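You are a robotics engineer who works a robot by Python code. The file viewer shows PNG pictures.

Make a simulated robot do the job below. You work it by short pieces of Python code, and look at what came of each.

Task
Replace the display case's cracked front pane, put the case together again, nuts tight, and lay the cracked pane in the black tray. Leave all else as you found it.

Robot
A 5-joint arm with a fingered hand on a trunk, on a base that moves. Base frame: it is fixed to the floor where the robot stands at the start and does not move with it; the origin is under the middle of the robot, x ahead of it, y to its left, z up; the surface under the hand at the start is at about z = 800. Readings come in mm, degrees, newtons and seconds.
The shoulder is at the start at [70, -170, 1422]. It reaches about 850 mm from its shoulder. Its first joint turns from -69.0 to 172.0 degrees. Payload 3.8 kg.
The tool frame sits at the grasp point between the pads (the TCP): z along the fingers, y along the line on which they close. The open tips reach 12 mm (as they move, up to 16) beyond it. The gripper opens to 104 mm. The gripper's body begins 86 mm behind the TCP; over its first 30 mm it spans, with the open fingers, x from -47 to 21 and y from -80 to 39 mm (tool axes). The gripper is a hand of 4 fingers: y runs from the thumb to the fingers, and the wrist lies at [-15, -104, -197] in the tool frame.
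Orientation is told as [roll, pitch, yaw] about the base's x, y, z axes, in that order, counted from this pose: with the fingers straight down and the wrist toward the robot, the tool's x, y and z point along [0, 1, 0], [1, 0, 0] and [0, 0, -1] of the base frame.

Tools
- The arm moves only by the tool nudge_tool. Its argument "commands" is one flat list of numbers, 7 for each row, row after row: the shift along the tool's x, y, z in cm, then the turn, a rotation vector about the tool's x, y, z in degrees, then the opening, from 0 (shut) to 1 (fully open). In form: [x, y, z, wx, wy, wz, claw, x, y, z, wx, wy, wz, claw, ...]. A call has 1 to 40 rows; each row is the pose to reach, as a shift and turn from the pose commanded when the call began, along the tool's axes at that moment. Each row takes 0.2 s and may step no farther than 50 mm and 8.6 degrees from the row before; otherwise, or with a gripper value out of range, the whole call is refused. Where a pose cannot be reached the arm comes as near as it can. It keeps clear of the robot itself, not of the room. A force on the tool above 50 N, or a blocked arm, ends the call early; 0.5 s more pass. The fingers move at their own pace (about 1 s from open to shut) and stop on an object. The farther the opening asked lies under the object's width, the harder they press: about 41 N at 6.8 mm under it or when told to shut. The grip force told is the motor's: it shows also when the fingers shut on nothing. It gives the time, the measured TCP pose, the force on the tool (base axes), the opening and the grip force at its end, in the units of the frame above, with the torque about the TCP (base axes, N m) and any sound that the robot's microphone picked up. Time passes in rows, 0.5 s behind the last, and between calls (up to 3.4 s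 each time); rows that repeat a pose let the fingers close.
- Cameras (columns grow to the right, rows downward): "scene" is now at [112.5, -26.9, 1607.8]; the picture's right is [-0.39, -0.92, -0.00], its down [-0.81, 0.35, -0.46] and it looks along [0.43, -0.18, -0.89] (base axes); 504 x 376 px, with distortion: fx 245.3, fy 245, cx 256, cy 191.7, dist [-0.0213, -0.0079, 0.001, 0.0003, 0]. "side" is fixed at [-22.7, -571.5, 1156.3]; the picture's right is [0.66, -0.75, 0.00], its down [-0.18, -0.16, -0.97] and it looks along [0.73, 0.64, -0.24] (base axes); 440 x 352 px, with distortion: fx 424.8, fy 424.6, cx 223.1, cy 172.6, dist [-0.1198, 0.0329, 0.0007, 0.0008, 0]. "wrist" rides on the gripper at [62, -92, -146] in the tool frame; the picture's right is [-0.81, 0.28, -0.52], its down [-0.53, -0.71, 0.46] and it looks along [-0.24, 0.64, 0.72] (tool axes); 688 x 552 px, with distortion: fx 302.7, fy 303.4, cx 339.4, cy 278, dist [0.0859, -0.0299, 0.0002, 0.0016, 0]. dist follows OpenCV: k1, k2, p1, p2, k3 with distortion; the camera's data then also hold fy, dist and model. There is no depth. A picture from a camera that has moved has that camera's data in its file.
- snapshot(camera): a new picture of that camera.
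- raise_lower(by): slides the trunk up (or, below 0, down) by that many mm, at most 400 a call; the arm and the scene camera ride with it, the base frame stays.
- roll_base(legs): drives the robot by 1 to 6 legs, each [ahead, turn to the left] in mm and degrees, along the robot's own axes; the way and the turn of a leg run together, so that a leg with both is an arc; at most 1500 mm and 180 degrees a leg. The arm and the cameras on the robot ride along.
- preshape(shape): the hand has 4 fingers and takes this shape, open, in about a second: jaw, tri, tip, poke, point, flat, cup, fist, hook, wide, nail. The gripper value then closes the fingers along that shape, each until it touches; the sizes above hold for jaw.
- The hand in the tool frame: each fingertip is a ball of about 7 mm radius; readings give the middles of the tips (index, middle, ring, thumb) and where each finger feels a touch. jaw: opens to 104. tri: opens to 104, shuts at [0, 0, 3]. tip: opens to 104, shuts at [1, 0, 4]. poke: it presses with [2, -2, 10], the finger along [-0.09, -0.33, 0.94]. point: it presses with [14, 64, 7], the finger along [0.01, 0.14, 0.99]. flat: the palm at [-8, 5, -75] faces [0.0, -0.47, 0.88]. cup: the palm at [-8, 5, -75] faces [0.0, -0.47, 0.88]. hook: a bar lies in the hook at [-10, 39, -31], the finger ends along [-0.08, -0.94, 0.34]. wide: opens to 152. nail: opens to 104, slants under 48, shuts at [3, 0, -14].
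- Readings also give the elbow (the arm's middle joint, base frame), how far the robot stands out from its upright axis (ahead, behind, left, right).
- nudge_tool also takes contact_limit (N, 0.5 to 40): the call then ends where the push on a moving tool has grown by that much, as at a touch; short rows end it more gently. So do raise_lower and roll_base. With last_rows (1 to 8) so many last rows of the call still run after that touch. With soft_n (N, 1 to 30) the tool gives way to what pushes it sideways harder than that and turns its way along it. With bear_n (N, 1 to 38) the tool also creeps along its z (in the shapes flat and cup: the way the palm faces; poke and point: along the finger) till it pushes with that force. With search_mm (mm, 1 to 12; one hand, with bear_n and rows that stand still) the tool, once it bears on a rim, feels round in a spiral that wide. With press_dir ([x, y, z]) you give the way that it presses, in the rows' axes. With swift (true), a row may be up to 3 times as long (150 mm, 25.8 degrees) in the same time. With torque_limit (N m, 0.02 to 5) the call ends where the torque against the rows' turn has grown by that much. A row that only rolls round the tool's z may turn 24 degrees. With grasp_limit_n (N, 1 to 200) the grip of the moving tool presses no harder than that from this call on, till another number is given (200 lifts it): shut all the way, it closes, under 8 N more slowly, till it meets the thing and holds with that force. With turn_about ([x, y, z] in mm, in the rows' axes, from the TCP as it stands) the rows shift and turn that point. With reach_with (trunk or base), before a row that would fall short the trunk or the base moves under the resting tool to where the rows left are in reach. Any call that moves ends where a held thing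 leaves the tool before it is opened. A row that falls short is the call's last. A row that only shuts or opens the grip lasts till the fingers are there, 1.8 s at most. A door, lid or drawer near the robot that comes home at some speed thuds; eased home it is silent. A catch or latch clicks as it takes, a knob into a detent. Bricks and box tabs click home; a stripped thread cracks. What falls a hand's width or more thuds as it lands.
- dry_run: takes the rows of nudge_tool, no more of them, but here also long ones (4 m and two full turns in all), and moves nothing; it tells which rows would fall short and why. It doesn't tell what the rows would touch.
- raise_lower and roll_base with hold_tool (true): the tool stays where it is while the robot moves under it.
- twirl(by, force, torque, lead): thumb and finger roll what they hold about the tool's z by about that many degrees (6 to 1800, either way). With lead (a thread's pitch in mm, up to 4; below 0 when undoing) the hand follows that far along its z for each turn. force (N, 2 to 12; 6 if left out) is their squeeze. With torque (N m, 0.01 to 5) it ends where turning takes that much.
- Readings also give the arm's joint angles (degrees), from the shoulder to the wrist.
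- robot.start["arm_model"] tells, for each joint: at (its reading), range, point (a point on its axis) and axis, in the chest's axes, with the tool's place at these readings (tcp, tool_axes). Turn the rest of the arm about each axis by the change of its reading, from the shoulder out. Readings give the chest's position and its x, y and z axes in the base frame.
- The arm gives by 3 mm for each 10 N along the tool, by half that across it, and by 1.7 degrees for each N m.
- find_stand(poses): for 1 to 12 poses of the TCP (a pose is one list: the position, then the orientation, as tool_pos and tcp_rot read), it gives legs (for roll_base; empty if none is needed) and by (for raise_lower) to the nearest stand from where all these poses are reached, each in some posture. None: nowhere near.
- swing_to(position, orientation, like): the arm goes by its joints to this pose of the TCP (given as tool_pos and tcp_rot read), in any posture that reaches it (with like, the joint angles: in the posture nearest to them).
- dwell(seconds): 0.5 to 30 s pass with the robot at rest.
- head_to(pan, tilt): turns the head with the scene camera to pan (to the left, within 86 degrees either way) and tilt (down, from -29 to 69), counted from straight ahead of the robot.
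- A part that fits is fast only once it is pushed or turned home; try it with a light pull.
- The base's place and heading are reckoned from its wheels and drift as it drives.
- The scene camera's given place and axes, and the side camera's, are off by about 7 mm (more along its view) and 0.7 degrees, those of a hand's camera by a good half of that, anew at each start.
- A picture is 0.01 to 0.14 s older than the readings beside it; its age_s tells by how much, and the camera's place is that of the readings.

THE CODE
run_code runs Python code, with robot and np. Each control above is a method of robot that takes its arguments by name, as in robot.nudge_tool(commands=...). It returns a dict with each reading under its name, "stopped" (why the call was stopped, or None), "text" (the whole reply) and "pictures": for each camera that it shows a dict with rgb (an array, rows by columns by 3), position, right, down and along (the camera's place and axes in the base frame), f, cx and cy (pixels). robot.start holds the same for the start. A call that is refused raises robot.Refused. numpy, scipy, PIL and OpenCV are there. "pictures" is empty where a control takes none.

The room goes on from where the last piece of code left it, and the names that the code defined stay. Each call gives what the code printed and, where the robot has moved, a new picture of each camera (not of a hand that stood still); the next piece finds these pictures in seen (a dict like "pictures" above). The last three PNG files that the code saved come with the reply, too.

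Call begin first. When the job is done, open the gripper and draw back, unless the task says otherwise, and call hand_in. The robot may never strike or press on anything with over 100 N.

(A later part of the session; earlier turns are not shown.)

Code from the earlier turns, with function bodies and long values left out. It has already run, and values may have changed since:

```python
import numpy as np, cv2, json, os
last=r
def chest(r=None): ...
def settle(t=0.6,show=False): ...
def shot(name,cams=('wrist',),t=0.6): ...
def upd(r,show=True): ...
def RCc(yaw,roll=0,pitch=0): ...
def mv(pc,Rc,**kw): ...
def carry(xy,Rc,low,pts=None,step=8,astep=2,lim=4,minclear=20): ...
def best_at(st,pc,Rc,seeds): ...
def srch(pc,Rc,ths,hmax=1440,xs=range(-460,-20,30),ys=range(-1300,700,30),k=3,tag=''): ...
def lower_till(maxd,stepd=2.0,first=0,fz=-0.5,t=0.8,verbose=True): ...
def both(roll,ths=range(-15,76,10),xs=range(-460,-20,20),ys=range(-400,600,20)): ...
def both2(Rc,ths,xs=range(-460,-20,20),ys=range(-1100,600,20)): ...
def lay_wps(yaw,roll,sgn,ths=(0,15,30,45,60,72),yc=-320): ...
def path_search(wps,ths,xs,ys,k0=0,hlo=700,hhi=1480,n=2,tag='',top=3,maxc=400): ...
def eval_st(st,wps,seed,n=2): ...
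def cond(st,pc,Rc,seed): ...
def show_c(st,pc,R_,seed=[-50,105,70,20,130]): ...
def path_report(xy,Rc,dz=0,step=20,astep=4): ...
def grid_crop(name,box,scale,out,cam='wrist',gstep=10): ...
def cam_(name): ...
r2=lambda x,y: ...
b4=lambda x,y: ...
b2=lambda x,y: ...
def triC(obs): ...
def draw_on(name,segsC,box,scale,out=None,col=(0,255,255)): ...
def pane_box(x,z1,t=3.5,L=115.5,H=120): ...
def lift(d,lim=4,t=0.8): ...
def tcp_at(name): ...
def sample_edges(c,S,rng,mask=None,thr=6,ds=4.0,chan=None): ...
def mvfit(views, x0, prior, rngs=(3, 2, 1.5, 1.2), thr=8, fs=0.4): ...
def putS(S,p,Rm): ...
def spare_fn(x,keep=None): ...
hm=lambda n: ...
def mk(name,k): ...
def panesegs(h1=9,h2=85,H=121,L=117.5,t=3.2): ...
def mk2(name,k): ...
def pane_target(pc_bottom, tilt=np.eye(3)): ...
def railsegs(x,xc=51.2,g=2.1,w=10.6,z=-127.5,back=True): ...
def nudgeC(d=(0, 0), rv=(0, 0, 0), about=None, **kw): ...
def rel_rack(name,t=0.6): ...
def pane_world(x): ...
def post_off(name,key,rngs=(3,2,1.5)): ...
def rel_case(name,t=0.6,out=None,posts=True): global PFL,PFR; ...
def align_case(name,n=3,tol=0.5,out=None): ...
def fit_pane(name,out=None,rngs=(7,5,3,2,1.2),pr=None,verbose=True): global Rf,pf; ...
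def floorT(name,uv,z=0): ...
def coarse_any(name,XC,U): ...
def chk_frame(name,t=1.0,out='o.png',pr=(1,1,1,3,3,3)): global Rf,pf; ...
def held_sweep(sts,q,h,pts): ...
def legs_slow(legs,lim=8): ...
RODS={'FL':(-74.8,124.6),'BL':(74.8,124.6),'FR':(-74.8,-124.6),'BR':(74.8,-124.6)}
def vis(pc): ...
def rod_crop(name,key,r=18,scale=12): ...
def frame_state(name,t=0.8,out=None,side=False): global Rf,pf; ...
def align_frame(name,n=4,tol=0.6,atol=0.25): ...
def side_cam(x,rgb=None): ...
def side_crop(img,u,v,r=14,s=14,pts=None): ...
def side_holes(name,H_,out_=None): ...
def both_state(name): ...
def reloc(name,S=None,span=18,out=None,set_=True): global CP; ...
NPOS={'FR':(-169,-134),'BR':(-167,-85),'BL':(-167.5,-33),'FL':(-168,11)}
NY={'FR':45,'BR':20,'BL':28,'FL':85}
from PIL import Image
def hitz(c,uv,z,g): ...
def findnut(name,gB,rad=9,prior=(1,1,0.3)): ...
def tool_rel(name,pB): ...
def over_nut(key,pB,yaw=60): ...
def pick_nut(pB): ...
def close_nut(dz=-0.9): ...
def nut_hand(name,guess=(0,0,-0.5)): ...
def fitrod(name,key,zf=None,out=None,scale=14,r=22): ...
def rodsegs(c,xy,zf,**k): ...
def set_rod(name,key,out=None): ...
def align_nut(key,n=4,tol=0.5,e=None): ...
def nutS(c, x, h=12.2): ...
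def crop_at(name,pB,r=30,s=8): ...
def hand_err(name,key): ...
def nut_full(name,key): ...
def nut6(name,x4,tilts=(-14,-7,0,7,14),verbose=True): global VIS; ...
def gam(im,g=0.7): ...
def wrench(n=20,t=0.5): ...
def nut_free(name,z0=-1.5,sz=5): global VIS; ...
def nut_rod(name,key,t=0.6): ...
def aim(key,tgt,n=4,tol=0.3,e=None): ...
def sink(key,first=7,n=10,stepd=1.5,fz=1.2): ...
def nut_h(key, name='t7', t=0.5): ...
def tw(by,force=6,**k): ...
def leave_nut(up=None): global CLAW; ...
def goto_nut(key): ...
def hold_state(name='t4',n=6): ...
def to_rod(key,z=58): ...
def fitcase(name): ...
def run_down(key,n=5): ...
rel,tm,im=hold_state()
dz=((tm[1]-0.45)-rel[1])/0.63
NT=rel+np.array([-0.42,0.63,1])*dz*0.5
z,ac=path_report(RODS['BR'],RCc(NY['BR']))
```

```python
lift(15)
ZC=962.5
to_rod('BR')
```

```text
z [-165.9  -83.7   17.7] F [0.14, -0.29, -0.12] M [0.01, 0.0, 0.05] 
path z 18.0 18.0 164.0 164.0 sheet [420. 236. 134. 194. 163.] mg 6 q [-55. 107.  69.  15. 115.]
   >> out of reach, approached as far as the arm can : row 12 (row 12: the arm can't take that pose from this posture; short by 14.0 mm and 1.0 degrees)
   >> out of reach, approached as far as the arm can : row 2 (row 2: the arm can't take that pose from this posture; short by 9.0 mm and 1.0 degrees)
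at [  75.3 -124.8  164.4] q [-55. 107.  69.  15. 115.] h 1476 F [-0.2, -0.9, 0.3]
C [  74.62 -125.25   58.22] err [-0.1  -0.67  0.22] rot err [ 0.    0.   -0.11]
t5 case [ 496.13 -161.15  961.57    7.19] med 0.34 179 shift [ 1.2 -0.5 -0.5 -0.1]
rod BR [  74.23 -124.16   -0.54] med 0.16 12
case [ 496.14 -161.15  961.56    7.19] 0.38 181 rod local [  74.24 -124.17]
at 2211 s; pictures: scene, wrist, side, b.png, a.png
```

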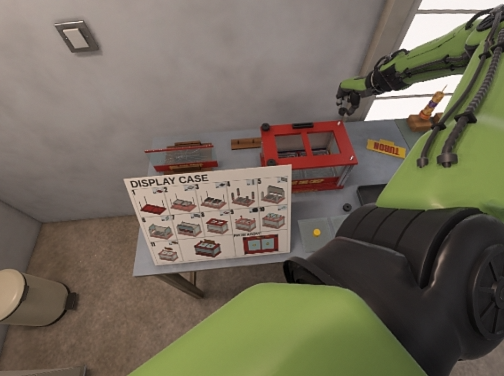

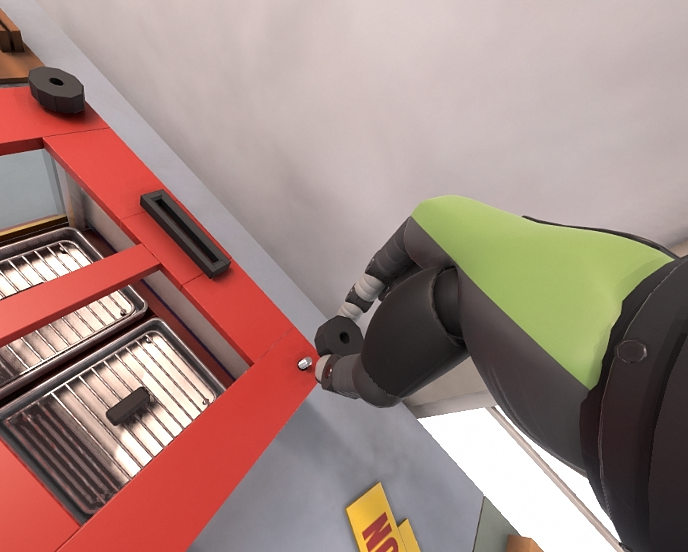

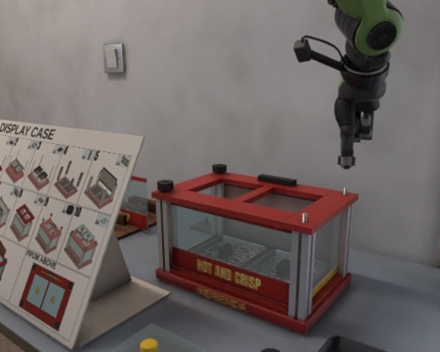

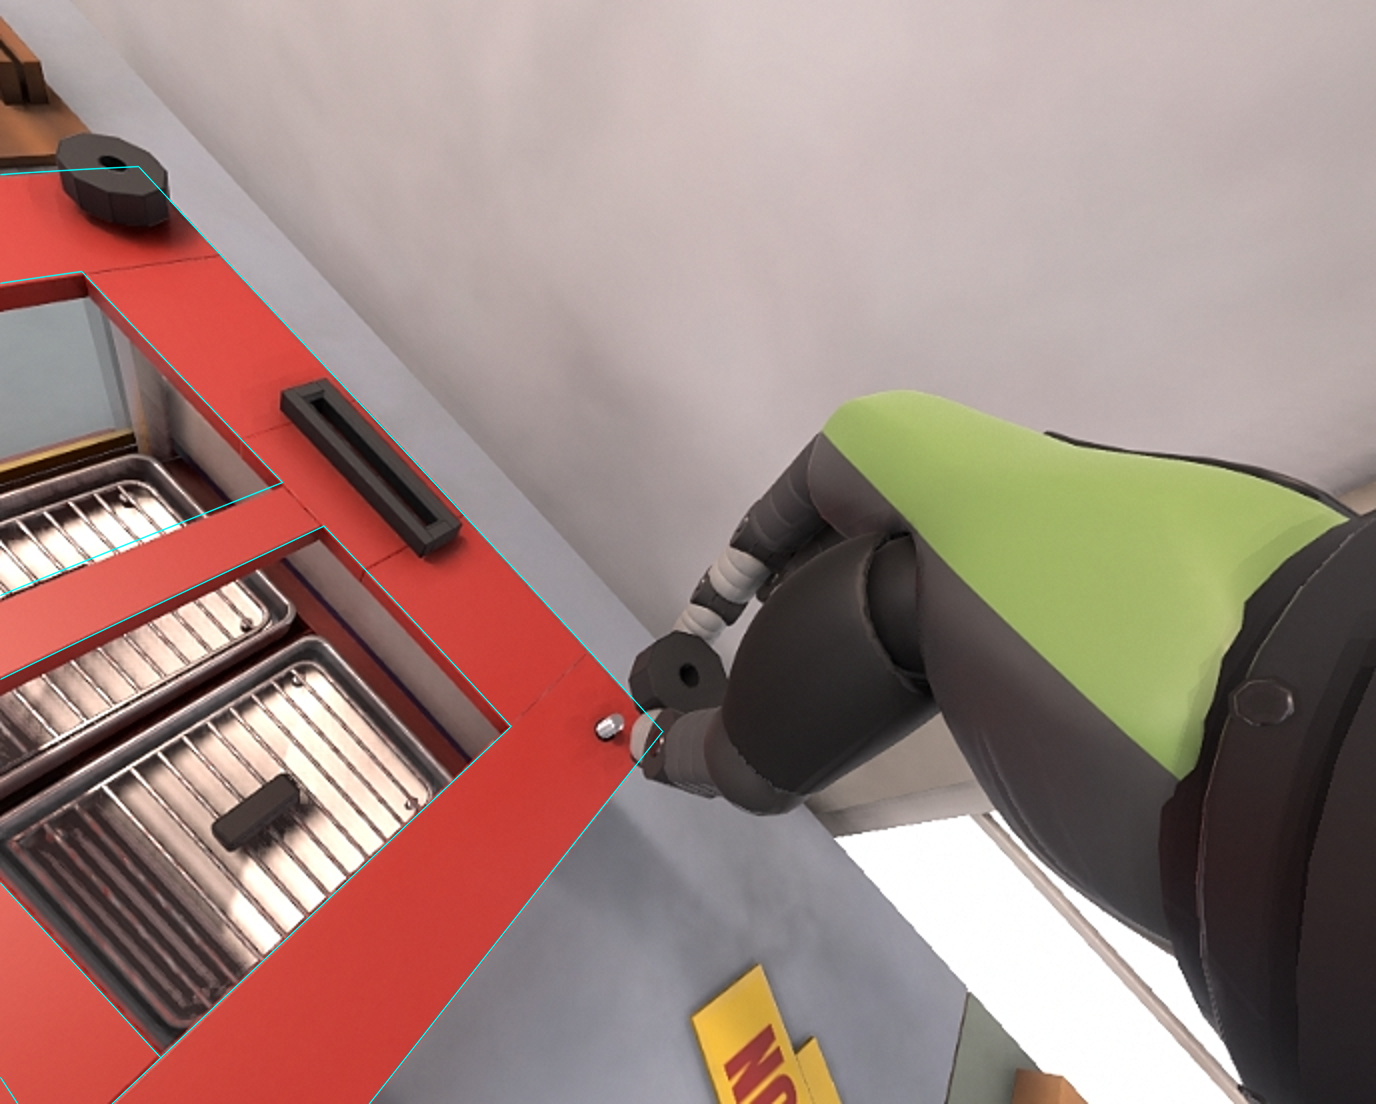

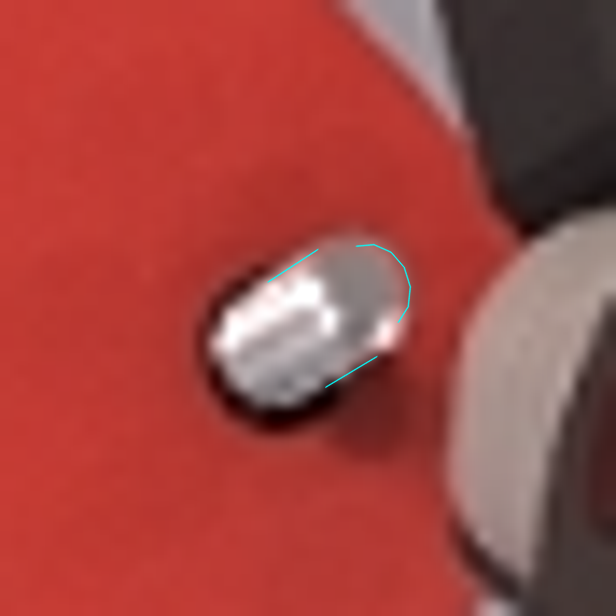

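```python
ZC=961.6
e,im=nut_rod('t7','BR')
upd(robot.raise_lower(by=float(34-e[2]),contact_limit=2),False); settle(.5)
e=aim('BR',(0,0),tol=0.35)
e,im=sink('BR',first=4,stepd=1.5,n=10,fz=1.8)
```

```text
case 0.37 181 | nut in tool [ 1.04 -1.43 -4.21] 0.3 | nut-rod [-2.    0.8  62.62] F [-0.04, 0.09, -0.14]
case 0.31 160 | nut in tool [ 0.97 -1.34 -4.21] 0.33 | nut-rod [-1.41  0.98 33.91] F [0.2, 0.15, -0.26]
case 0.32 162 | nut in tool [ 0.63 -1.26 -4.21] 0.25 | nut-rod [ 0.1  -1.46 34.6 ] F [0.04, 0.1, 0.08]
case 0.18 143 | nut in tool [ 0.66 -1.2  -4.21] 0.3 | nut-rod [ 0.35  0.7  33.05] F [0.2, -0.06, 0.05]
case 0.18 146 | nut in tool [ 0.63 -1.26 -4.21] 0.26 | nut-rod [ 0.23  0.62 33.02] F [-0.12, -0.31, 0.0]
case 0.16 146 | nut in tool [ 0.67 -1.27 -4.21] 0.29 | nut-rod [ 0.13  0.39 32.95] F [0.26, 0.45, -0.07]
case 0.34 163 | nut in tool [ 1.3  -1.64 -4.21] 0.23 | nut-rod [-1.28  0.1  29.7 ] F [0.07, -0.08, -0.25]
case 0.31 166 | nut in tool [ 1.   -1.48 -4.21] 0.27 | nut-rod [-0.76 -0.44 28.2 ] F [-0.27, 0.17, -0.13]
case 0.17 153 | nut in tool [ 0.95 -1.46 -4.21] 0.3 | nut-rod [ 0.16 -0.43 25.85] F [-0.24, 0.22, 0.04]
case 0.19 151 | nut in tool [ 0.41 -1.39 -4.21] 0.29 | nut-rod [ 0.08 -0.27 25.07] F [-0.04, -0.2, -0.05]
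case 0.17 159 | nut in tool [ 0.75 -1.43 -4.21] 0.31 | nut-rod [-0.12 -0.17 23.36] F [-0.05, 0.28, -0.02]
case 0.19 153 | nut in tool [ 1.   -1.55 -4.21] 0.3 | nut-rod [ 0.18  0.1  21.55] F [-0.61, 0.31, -0.24]
case 0.15 146 | nut in tool [ 1.24 -1.54 -4.21] 0.32 | nut-rod [-0.42  0.45 20.47] F [-0.37, 0.71, -0.29]
case 0.16 148 | nut in tool [ 0.79 -1.12 -4.21] 0.27 | nut-rod [ 0.08  0.4  19.87] F [-1.13, 0.68, 2.74]
at 2234 s; pictures: scene, wrist, side
```

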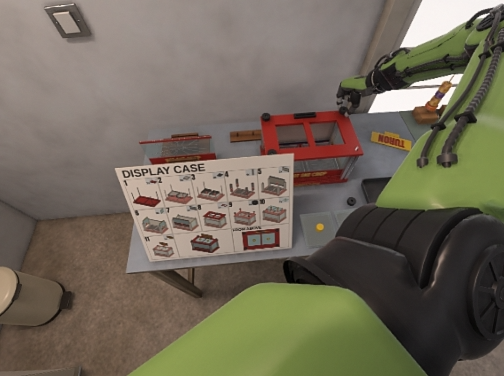

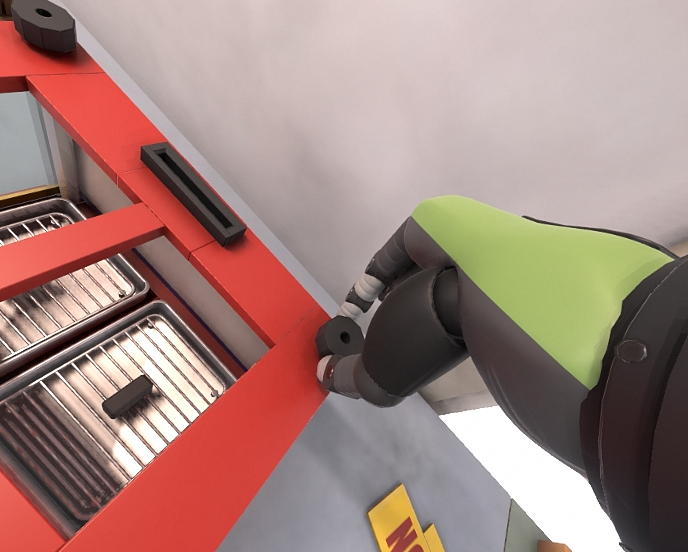

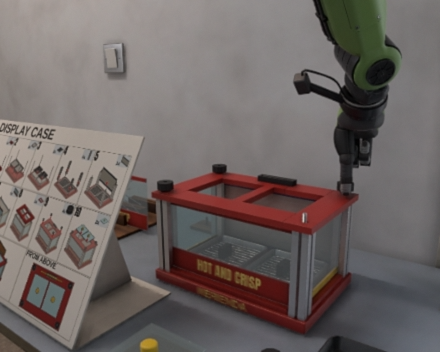

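```python
run_down('BR');
```

```text
twirl 6 : fingers rolled: 203.0; strokes: 6 | stop None w 25.7 F [-0.7, 0.2, 0.3] 
nut top over frame 18.9 side miss [0.01 0.05] ang 10.6 med 0.22 0.24 hand z 15.3 in tool [ 0.9 -0.5 -3.6]
twirl 6 : fingers rolled: 381.0; strokes: 10 | stop None w 26.3 F [-0.5, 0.2, 0.4] 
nut top over frame 17.5 side miss [0. 0.] ang 28.3 med 0.22 0.26 hand z 15.4 in tool [ 0.9 -0.5 -2.1]
twirl 6 : fingers rolled: 379.0; strokes: 9 | stop None w 30.9 F [0.0, 0.9, 0.5] 
nut top over frame 16.2 side miss [0.01 0.05] ang 32.4 med 0.22 0.29 hand z 15.4 in tool [ 0.9 -0.4 -0.8]
twirl 6 : fingers rolled: 220.0; strokes: 6; stopped: it turns too hard, or the strokes slip, at about 0.18 N m | stop it turns too hard, or the strokes slip, at about 0.18 N m w 32.5 F [0.1, -0.3, -0.1] 
nut top over frame 16.4 side miss [-0.12 -0.94] ang 14.8 med 0.21 0.26 hand z 15.0 in tool [ 1.3 -1.  -1.4]
at 2307 s; pictures: scene, wrist, side
```

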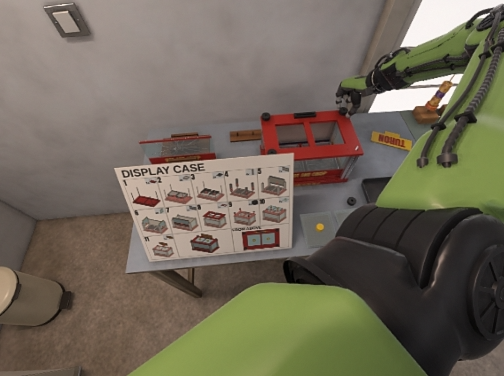

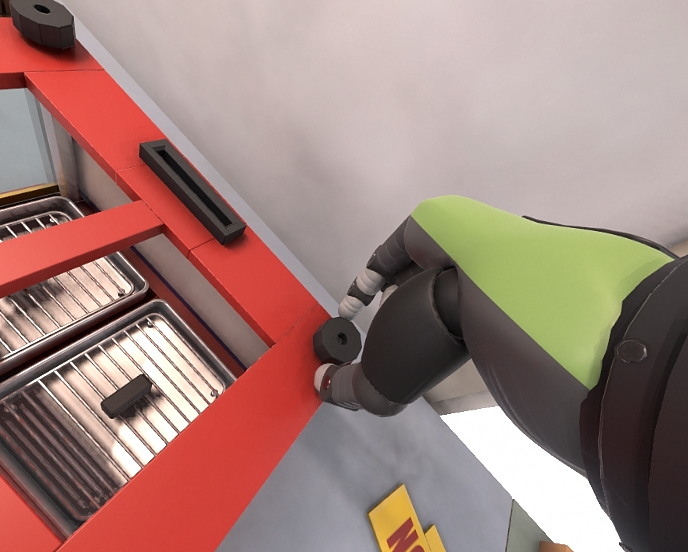

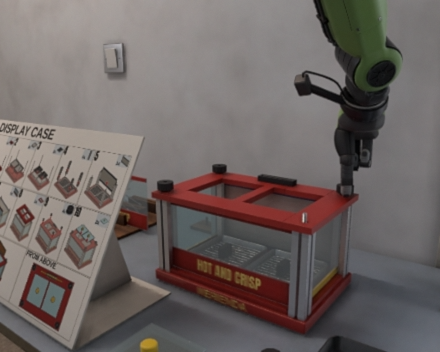

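```python
upd(robot.raise_lower(by=-1.3),False); settle(.5)
r=tw(60,8); nut_h('BR');
r=tw(40,9); nut_h('BR');
```

```text
twirl 8 : fingers rolled: 42.0; strokes: 2; stopped: it turns too hard, or the strokes slip, at about 0.26 N m | stop it turns too hard, or the strokes slip, at about 0.26 N m w 31.8 F [0.3, -0.2, -0.3] 
nut top over frame 15.7 side miss [0.02 0.18] ang 9.6 med 0.15 0.28 hand z 13.5 in tool [ 0.9 -0.8 -2.3]
twirl 9 : fingers rolled: 28.0; strokes: 2; stopped: it turns too hard, or the strokes slip, at about 0.24 N m | stop it turns too hard, or the strokes slip, at about 0.24 N m w 32.2 F [-0.6, 0.3, -1.1] 
nut top over frame 15.7 side miss [0.03 0.22] ang 4.5 med 0.17 0.3 hand z 13.5 in tool [ 0.9 -0.8 -2.3]
at 2324 s; pictures: scene, wrist, side
```

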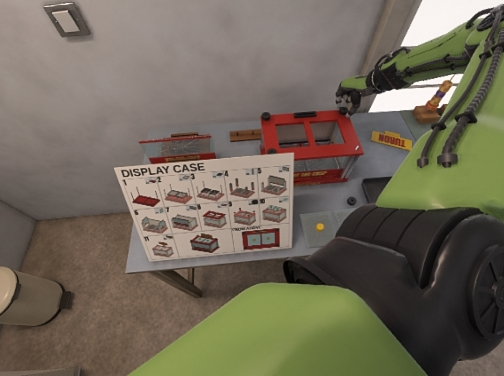

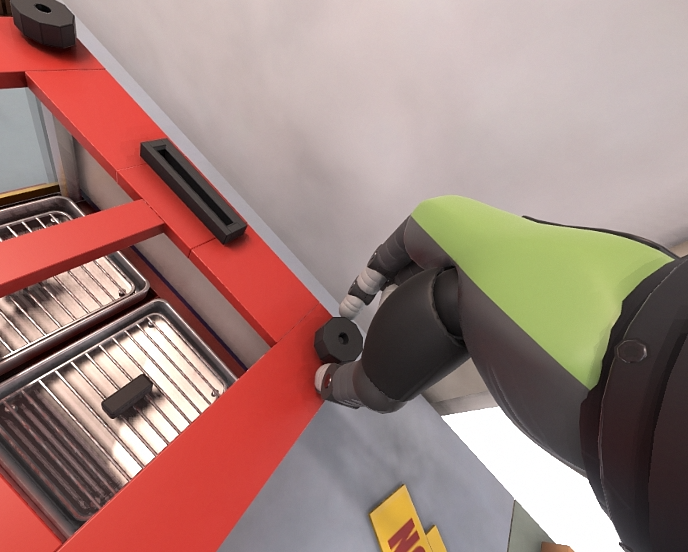

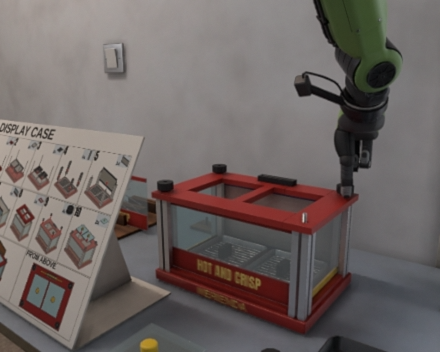

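```python
leave_nut(); print(last['trunk travel left (down, up)'])
for xy,yw in [((-169,-134),60),((-60,-50),50)]:
    z,ac=path_report(xy,RCc(yw)); print(z.round())
```

```text
z [  76.5 -124.7   25.4] F [-0.41, 0.12, -0.09] M [-0.02, 0.02, -0.02] 
  z [  75.4 -124.9  152.5] F [-0.08, 0.02, -0.21] M [0.0, -0.01, 0.01] 
[-917.0, 23.0]
path z 152.0 -0.0 152.0 -0.0 sheet [409. 270. 183. 212. 214.] mg 5 q [-61.  79.  81.  27.  53.]
[152. 137. 121. 106.  92.  78.  65.  53.  41.  31.  22.  13.   6.  -0.]
path z 152.0 68.0 152.0 68.0 sheet [410. 223. 133. 165. 149.] mg 11 q [-54.  94.  89.  13.  78.]
[152. 139. 126. 115. 103.  93.  84.  76.  68.]
at 2336 s; pictures: scene, wrist, side
```

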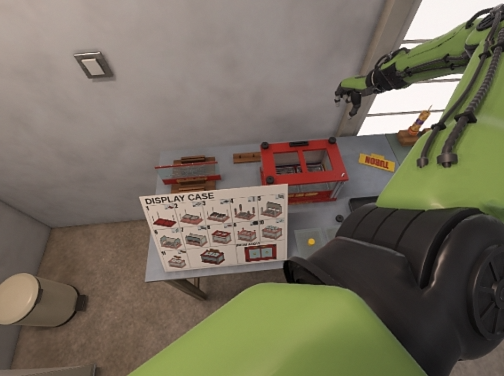

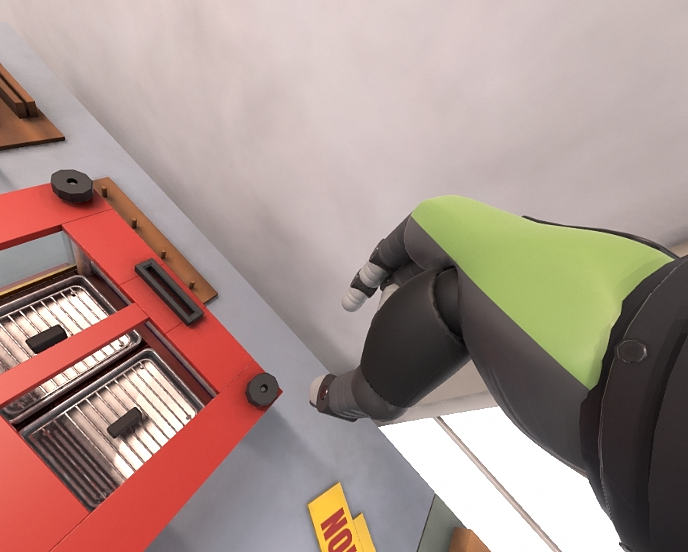

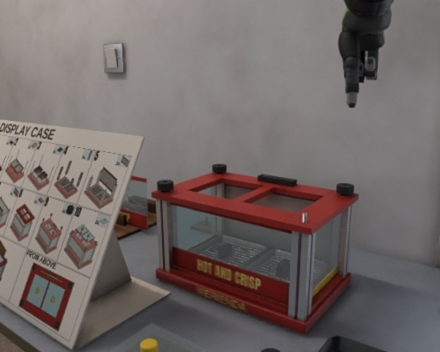

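```python
mv((-60,-50),RCc(50),contact_limit=4)
z,ac=path_report((-165,-80),RCc(60)); print(z.round())
mv((-165,-80),RCc(60),contact_limit=4)
x,im=goto_nut('FR'); Image.fromarray(im).save('a.png')
```

```text
at [-61.2 -50.6  67.7] q [-54.  94.  90.  12.  77.] h 1465 F [0.2, 0.4, -0.9]
path z 68.0 8.0 68.0 8.0 sheet [410. 217. 120. 164. 148.] mg 6 q [-60.  81.  91.  17.  56.]
[68. 56. 45. 34. 25. 16.  8.]
at [-164.7  -81.8    7.4] q [-60.  81.  90.  18.  56.] h 1464 F [0.2, -0.9, -0.9]
path z 7.0 1.0 7.0 1.0 sheet [414. 230. 132. 193. 161.] mg 5 q [-61.  79.  81.  27.  53.]
at [-167.  -132.8    1.9] q [-60.  79.  81.  28.  54.] h 1464 F [-0.4, -0.6, -0.4]
nut [-169.46 -131.24 -144.83] 22.393850967437835 0.2628723205626942
C [-167.96 -131.21 -123.86] err [1.48 0.22 0.24] rot err [-0.16 -0.37 -0.09]
nut - hand [ -1.51  -0.5  -20.16] 0.3
nut - hand [ -1.2   -1.09 -20.24] 0.24
nut - hand [  0.39   0.2  -19.31] 0.31
rel [-0.2   0.58 -3.31] 0.29 z 812.5 813.7 h 1316.1 F [0.12, -0.32, -0.05]
at 2377 s; pictures: scene, wrist, side, a.png
```

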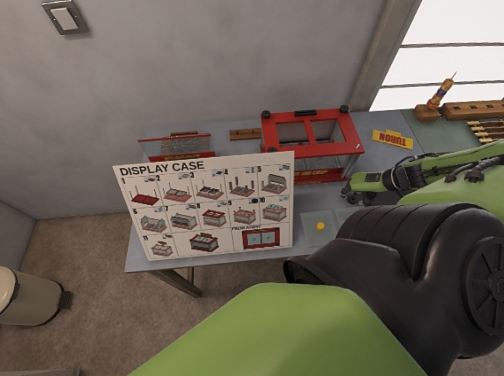

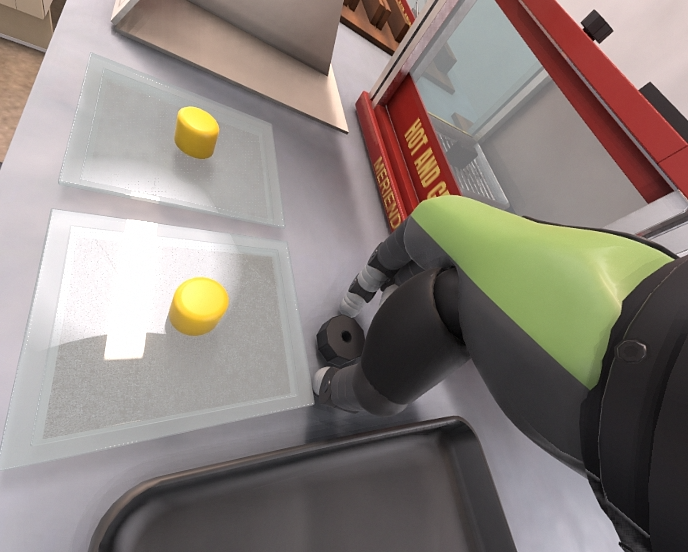

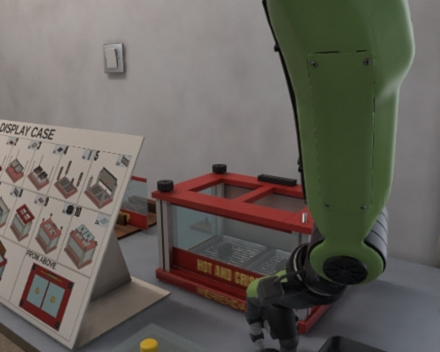

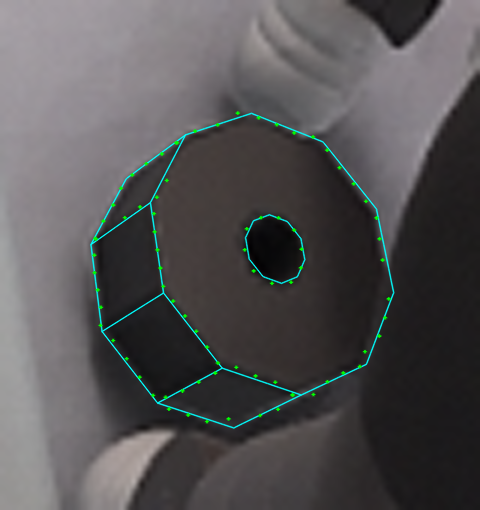

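```python
ZT=-4.5
close_nut(0)
rel,tm,im=hold_state()
dz=((tm[1]-0.45)-rel[1])/0.63; print('dz',dz)
NT=rel+np.array([-0.42,0.63,1])*dz*0.5; print(NT)
lift(1478-chest()[0][2])
z,ac=path_report(RODS['FR'],RCc(NY['FR'])); print(z.round())
```

```text
w 23.6 g 8.1 [[-0.3, 18.2, 3.9], [-9.1, -4.1, -56.6], [-25.2, -6.1, -64.1], [0.1, -19.2, 2.8]] [-0.31, -0.01, 0.02]
  z [-171.  -131.7 -140.8] F [0.13, -0.35, 0.1] M [0.02, -0.01, -0.02] 
  z [-170.6 -132.3 -123.8] F [-0.04, 0.03, -0.07] M [0.01, 0.01, 0.02] 
touch mid [-0.48  0.38  3.33] sd [0.19 0.22 0.13] | cam [-0.02 -0.4  -4.49] 0.32
dz 0.5358823427253389
[-0.14 -0.24 -4.22]
  z [-170.5 -131.6    9.7] F [0.07, -0.19, -0.05] M [0.01, -0.02, -0.04] 
path z 10.0 10.0 54.0 54.0 sheet [419. 270. 179. 216. 210.] mg 6 q [-55.  86.  79.  20.  74.]
[10. 17. 25. 33. 43. 54.]
at 2397 s; pictures: scene, wrist, side
```

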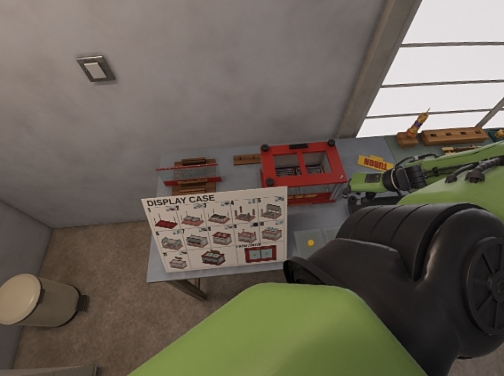

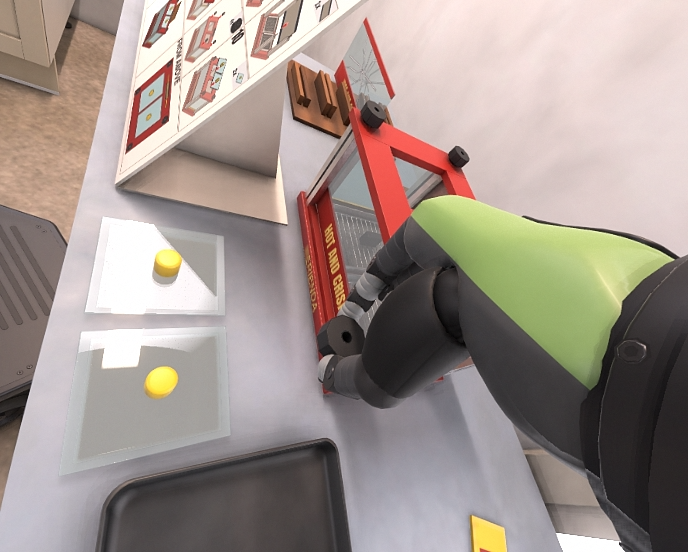

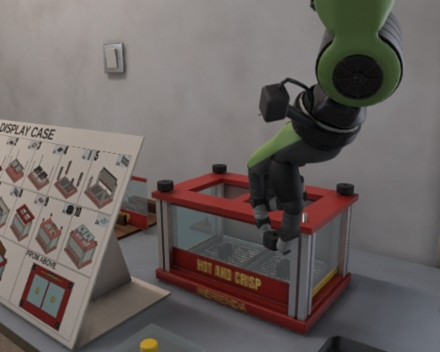

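```python
ZC=962.0
mv(RODS['FR'],RCc(NY['FR']),contact_limit=3)
shot('t5',('wrist','side'))
reloc('t5',span=3,out='b.png')
set_rod('t5','FR',out='a.png')
e,im=nut_rod('t7','FR')
```

```text
at [ -73.4 -122.9   56.5] q [-55.  87.  79.  20.  74.] h 1476 F [1.5, 0.1, -0.4]
t5 case [ 495.65 -162.01  961.55    7.24] med 0.19 281 shift [-0.5 -0.9 -0.5  0.1]
rod FR [ -74.52 -123.     -0.54] med 0.09 12
case [ 495.65 -162.04  961.56    7.23] 0.2 275 rod local [ -74.5  -122.98]
case 0.19 275 | nut in tool [-0.09 -0.15 -4.21] 0.24 | nut-rod [ 1.87  0.19 60.68] F [0.06, -0.15, -0.07]
at 2403 s; pictures: scene, wrist, side, b.png, a.png
```

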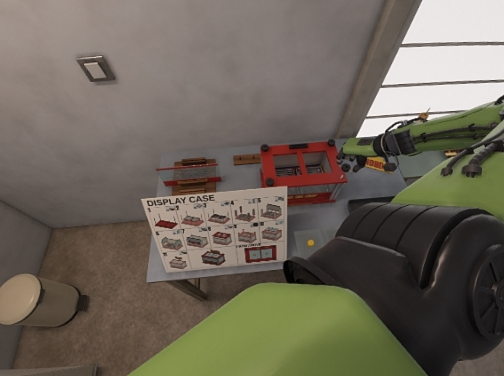

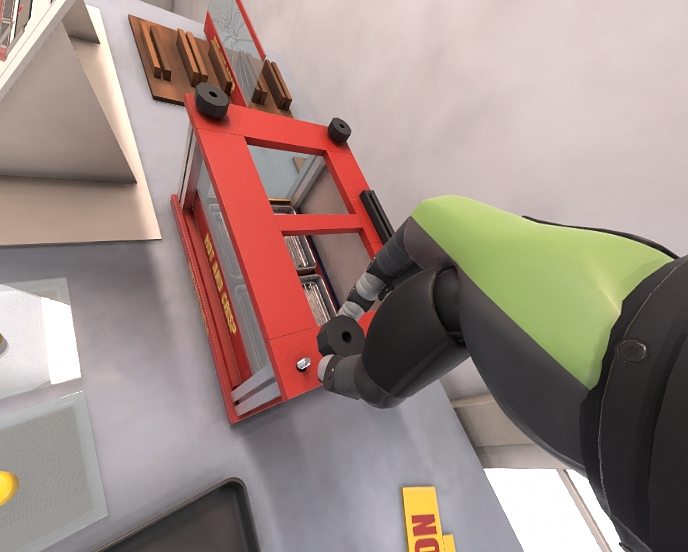

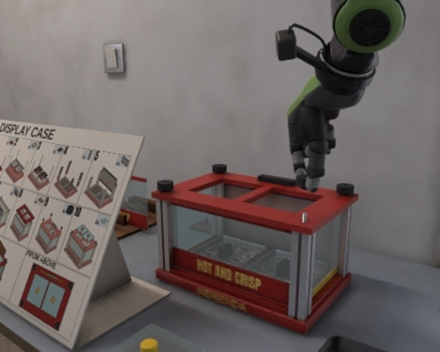

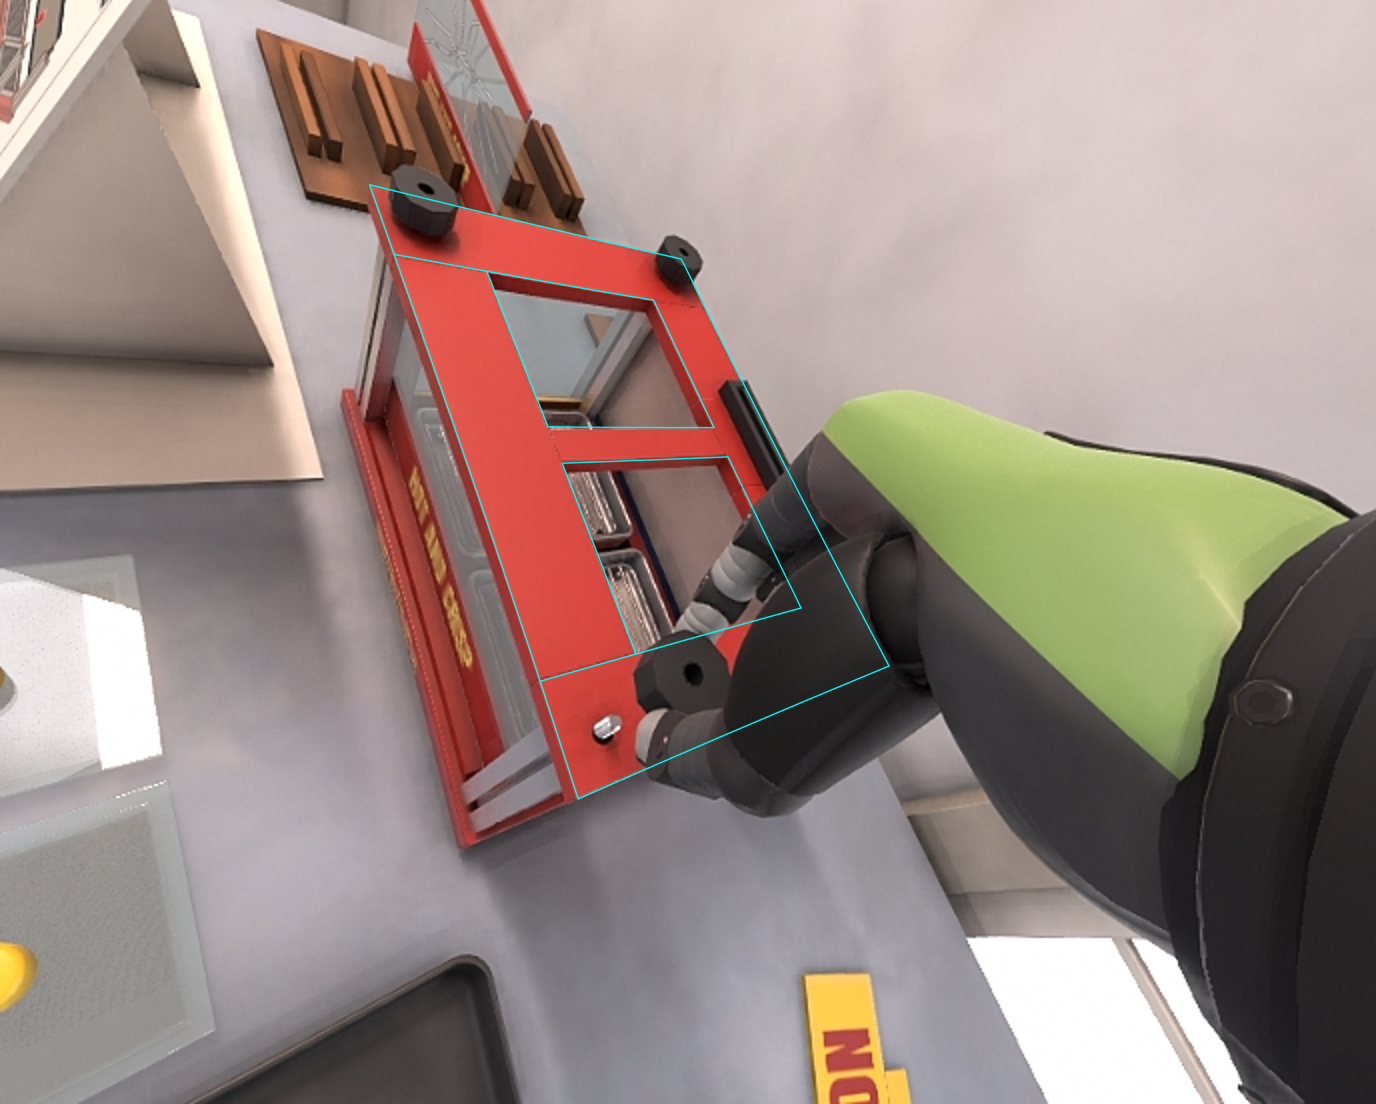

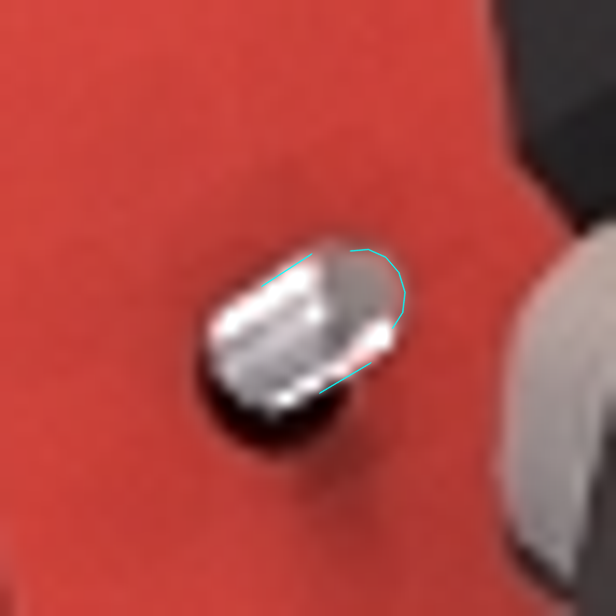

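```python
ZC=961.6
upd(robot.raise_lower(by=float(34-e[2]),contact_limit=2),False); settle(.5)
e=aim('FR',(0,0),tol=0.35)
e,im=sink('FR',first=4,stepd=1.5,n=10,fz=1.8)
```

```text
case 0.19 272 | nut in tool [-0.13 -0.24 -4.21] 0.31 | nut-rod [ 1.75 -0.56 35.11] F [0.04, 0.2, -0.32]
case 0.21 269 | nut in tool [ 0.08 -1.39 -4.2 ] 0.3 | nut-rod [-1.35 -1.42 34.51] F [0.01, 0.0, -0.17]
case 0.2 266 | nut in tool [ 0.2  -1.12 -4.21] 0.28 | nut-rod [ 0.68  0.19 35.49] F [0.13, -0.04, -0.18]
case 0.2 268 | nut in tool [ 0.1  -1.08 -4.21] 0.3 | nut-rod [-1.28  0.51 34.4 ] F [0.05, 0.11, -0.06]
case 0.19 270 | nut in tool [ 0.09 -0.65 -4.21] 0.27 | nut-rod [ 1.66 -0.1  34.72] F [0.15, -0.04, 0.23]
case 0.19 266 | nut in tool [ 0.08 -0.65 -4.21] 0.27 | nut-rod [ 2.07  0.95 29.9 ] F [-0.2, -0.44, -0.15]
case 0.19 258 | nut in tool [ 0.06 -0.64 -4.21] 0.27 | nut-rod [ 0.89  1.62 29.42] F [0.21, -0.35, 0.19]
case 0.19 263 | nut in tool [-0.01 -0.34 -4.22] 0.24 | nut-rod [ 2.17  1.57 28.21] F [-0.54, 0.02, 1.7]
case 0.2 267 | nut in tool [-0.33  0.27 -4.22] 0.24 | nut-rod [ 2.64  1.81 27.46] F [-0.62, -0.21, 5.07]
at 2423 s; pictures: scene, wrist, side
```

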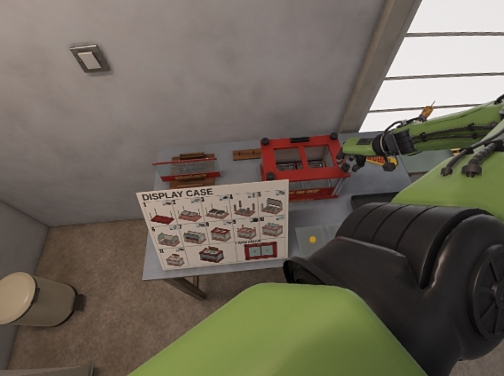

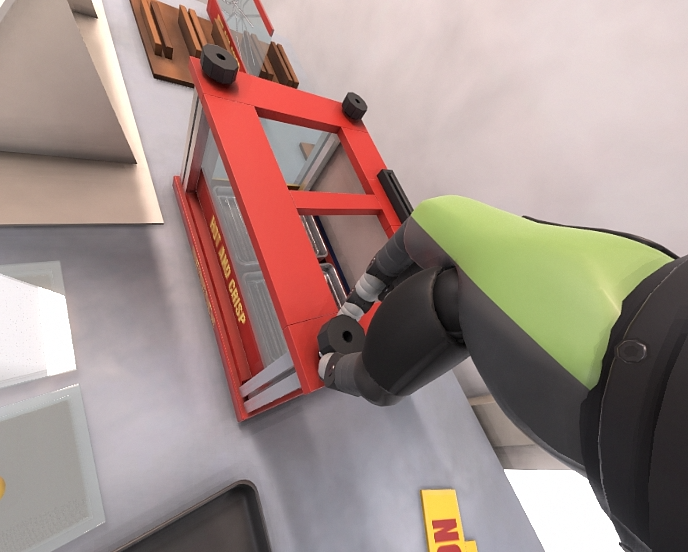

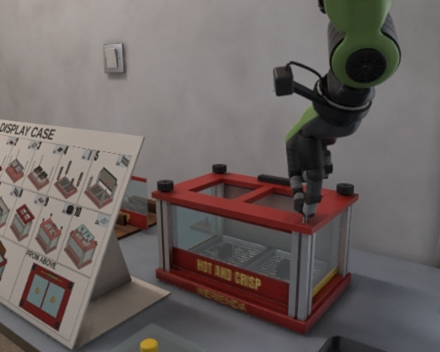

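```python
upd(robot.raise_lower(by=5.0),False); settle(.5)
def aim(key,tgt,n=6,tol=0.5,gain=0.55):
    for i in range(n):
        e,im=nut_rod('t7',key,t=0.8)
        d=np.array(tgt)-e[:2]
        if np.linalg.norm(d)<tol: return e,True
        nudgeC(d*gain)
    return e,False
e,ok=aim('FR',(0,0)); print(ok)
top,bot,im=nut_full('t7','FR')
```

```text
case 0.19 264 | nut in tool [-0.1  -0.56 -4.21] 0.29 | nut-rod [ 2.09  1.33 31.42] F [0.13, -0.26, -0.06]
case 0.2 266 | nut in tool [ 0.22 -0.37 -4.21] 0.25 | nut-rod [ 1.43  0.77 31.43] F [0.3, -0.06, -0.11]
case 0.2 269 | nut in tool [-0.08 -0.25 -4.21] 0.25 | nut-rod [ 0.16  0.51 30.84] F [-0.06, 0.28, -0.04]
case 0.2 267 | nut in tool [-0.08 -0.26 -4.22] 0.25 | nut-rod [ 0.17  0.48 30.83] F [0.06, -0.13, -0.07]
case 0.19 264 | nut in tool [-0.09 -0.24 -4.21] 0.25 | nut-rod [ 0.29  0.49 30.81] F [-0.04, -0.23, -0.2]
case 0.19 265 | nut in tool [-0.02 -0.27 -4.22] 0.27 | nut-rod [ 0.28 -0.67 30.31] F [-0.16, -0.28, -0.16]
False
nut6 ang 10.8 lean C [1.4 1. ] med 0.12 41
top-rod [ 0.59 -0.5  29.91] foot-rod [ 0.24 -0.74 15.91] hand [ 2.49  0.31 26.09] F [-0.16, -0.28, -0.16]
at 2437 s; pictures: scene, wrist, side
```

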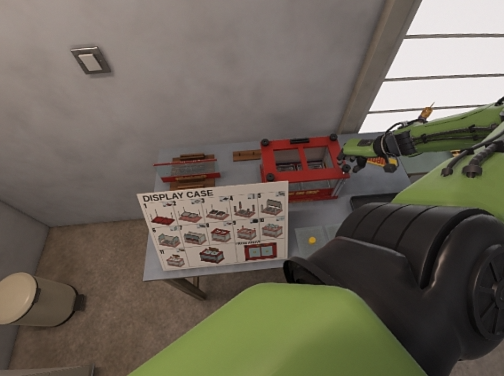

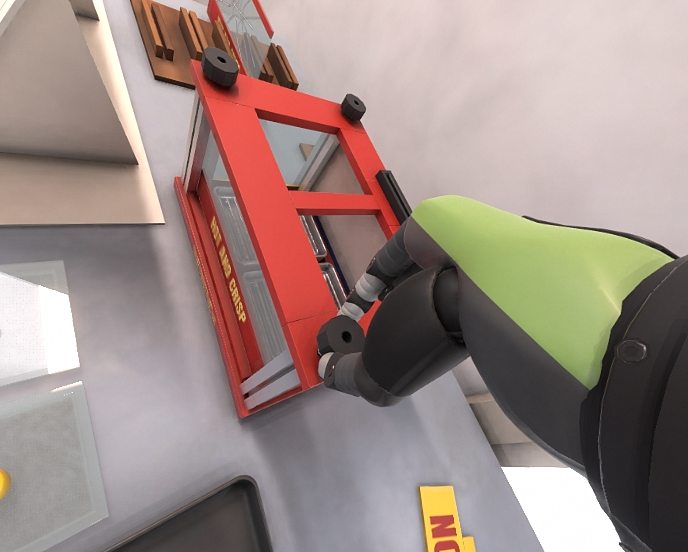

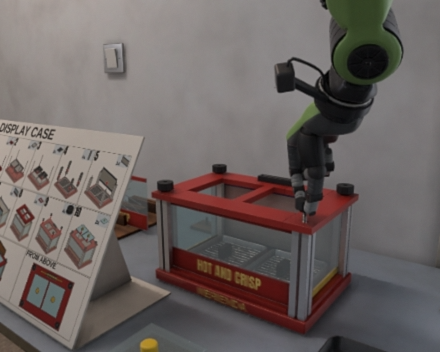

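```python
e,im=nut_rod('t7','FR')
if np.linalg.norm(e[:2])<1.0:
    e,im=sink('FR',first=0,stepd=1.5,n=10,fz=1.6)
```

```text
case 0.2 264 | nut in tool [-0.05 -0.29 -4.21] 0.29 | nut-rod [ 0.29 -0.7  30.32] F [0.34, -0.11, -0.32]
case 0.19 264 | nut in tool [-0.01 -0.3  -4.22] 0.26 | nut-rod [ 0.3  -0.68 30.32] F [0.03, 0.15, -0.1]
case 0.21 271 | nut in tool [-0.07 -0.33 -4.22] 0.27 | nut-rod [ 0.28 -0.2  29.57] F [0.1, -0.29, -0.19]
case 0.21 269 | nut in tool [ 0.01  0.17 -4.22] 0.29 | nut-rod [ 0.33 -0.23 27.8 ] F [0.13, -0.05, -0.39]
case 0.2 269 | nut in tool [ 0.25  0.69 -4.21] 0.31 | nut-rod [ 0.95  1.15 26.42] F [-0.21, -0.26, -0.02]
case 0.22 263 | nut in tool [ 0.29  0.77 -4.22] 0.27 | nut-rod [ 0.38 -0.08 25.45] F [-0.13, -0.17, -0.17]
case 0.3 263 | nut in tool [ 0.73  0.55 -4.22] 0.36 | nut-rod [ 0.21 -0.05 23.68] F [-0.19, -0.01, 0.06]
case 0.2 261 | nut in tool [ 0.74  0.47 -4.22] 0.36 | nut-rod [ 0.06 -0.32 22.16] F [-0.2, -0.02, -0.26]
case 0.22 253 | nut in tool [ 0.73 -0.87 -4.21] 0.28 | nut-rod [-0.29 -0.03 20.03] F [-0.3, -0.99, -0.6]
case 0.22 252 | nut in tool [ 0.4  -0.16 -4.22] 0.2 | nut-rod [-0.23 -0.82 20.39] F [0.54, -0.56, 3.78]
at 2450 s; pictures: scene, wrist, side
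```

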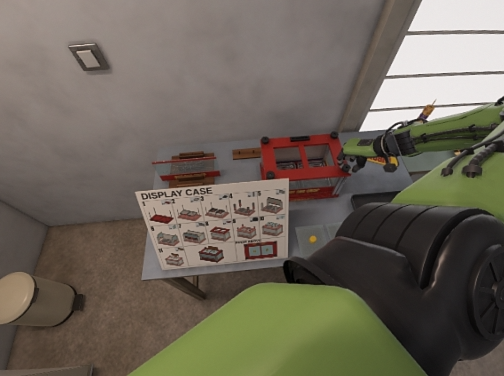

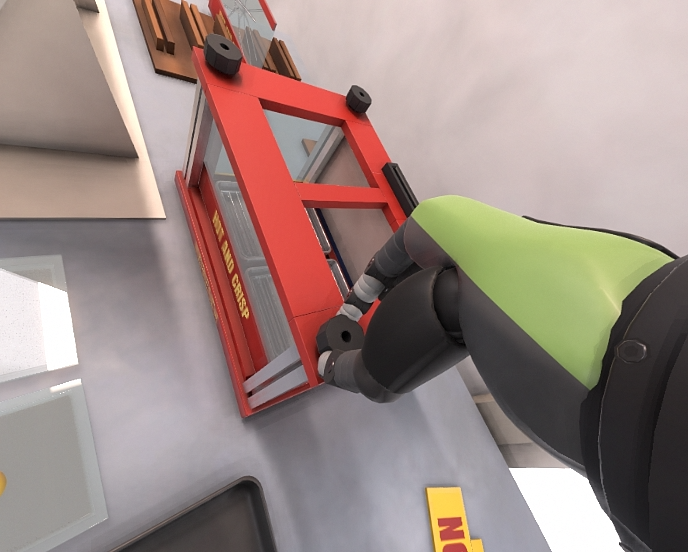

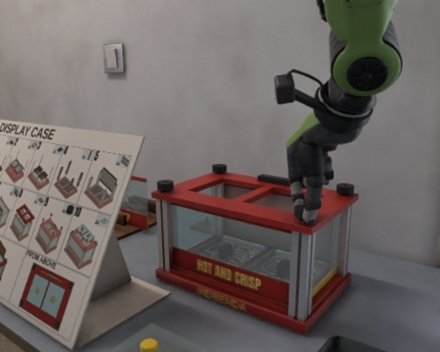

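```python
r=tw(200,6); nut_h('FR')
upd(robot.raise_lower(by=-1.0),False); settle(.5)
for i in range(4):
    r=tw(380,6); nut_h('FR')
    if r['stopped']: break
```

```text
twirl 6 : fingers rolled: 200.0; strokes: 5 | stop None w 29.0 F [-0.2, 0.4, 0.0] 
nut top over frame 19.0 side miss [-0.04  0.11] ang 19.8 med 0.22 0.27 hand z 14.4 in tool [ 0.8  0.6 -4.6]
twirl 6 : fingers rolled: 378.0; strokes: 9 | stop None w 28.8 F [0.4, 0.4, -0.6] 
nut top over frame 17.6 side miss [ 0.07 -0.2 ] ang 20.0 med 0.24 0.29 hand z 14.0 in tool [ 0.1  0.2 -3.7]
twirl 6 : fingers rolled: 378.0; strokes: 9 | stop None w 29.0 F [0.7, -1.1, 0.5] 
nut top over frame 16.4 side miss [ 0.15 -0.47] ang 19.5 med 0.17 0.27 hand z 13.9 in tool [ 0.   0.1 -2.5]
twirl 6 : fingers rolled: 249.0; strokes: 6; stopped: it turns too hard, or the strokes slip, at about 0.22 N m | stop it turns too hard, or the strokes slip, at about 0.22 N m w 30.8 F [0.4, -0.4, -0.5] 
nut top over frame 16.1 side miss [ 0.14 -0.43] ang 25.7 med 0.17 0.28 hand z 13.9 in tool [-0.   0.  -2.1]
at 2519 s; pictures: scene, wrist, side
```

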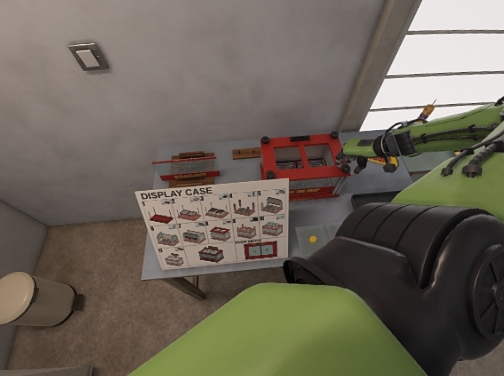

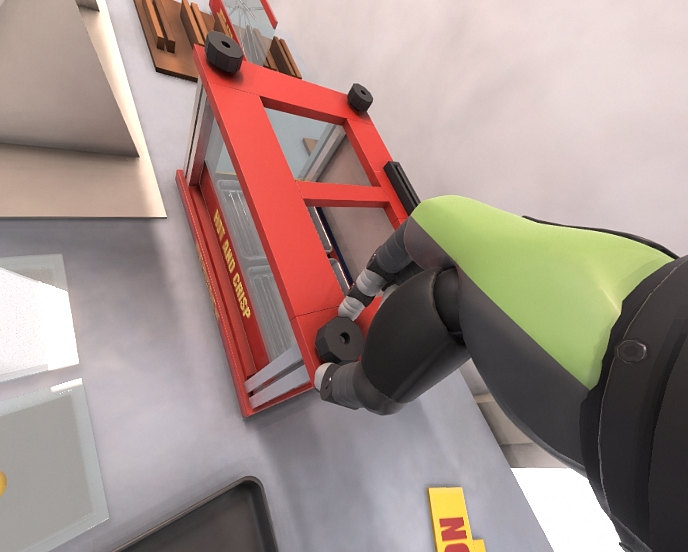

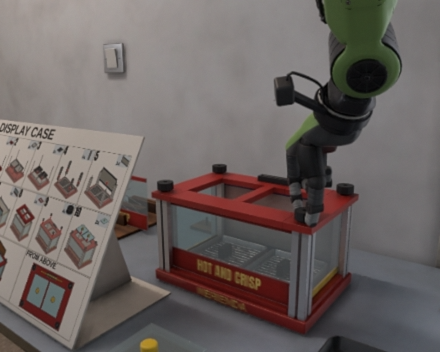

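```python
r=tw(60,8); nut_h('FR');
r=tw(40,9); nut_h('FR');
```

```text
twirl 8 : fingers rolled: 60.0; strokes: 4 | stop None w 31.8 F [-0.9, 0.8, 1.1] 
nut top over frame 16.0 side miss [ 0.17 -0.55] ang 14.4 med 0.18 0.23 hand z 14.0 in tool [-0.1 -0.  -2. ]
twirl 9 : fingers rolled: 41.0; strokes: 3 | stop None w 31.4 F [-0.3, 1.5, 0.0] 
nut top over frame 16.0 side miss [ 0.17 -0.53] ang 10.3 med 0.21 0.23 hand z 14.0 in tool [-0. -0. -2.]
at 2541 s; pictures: scene, wrist, side
```

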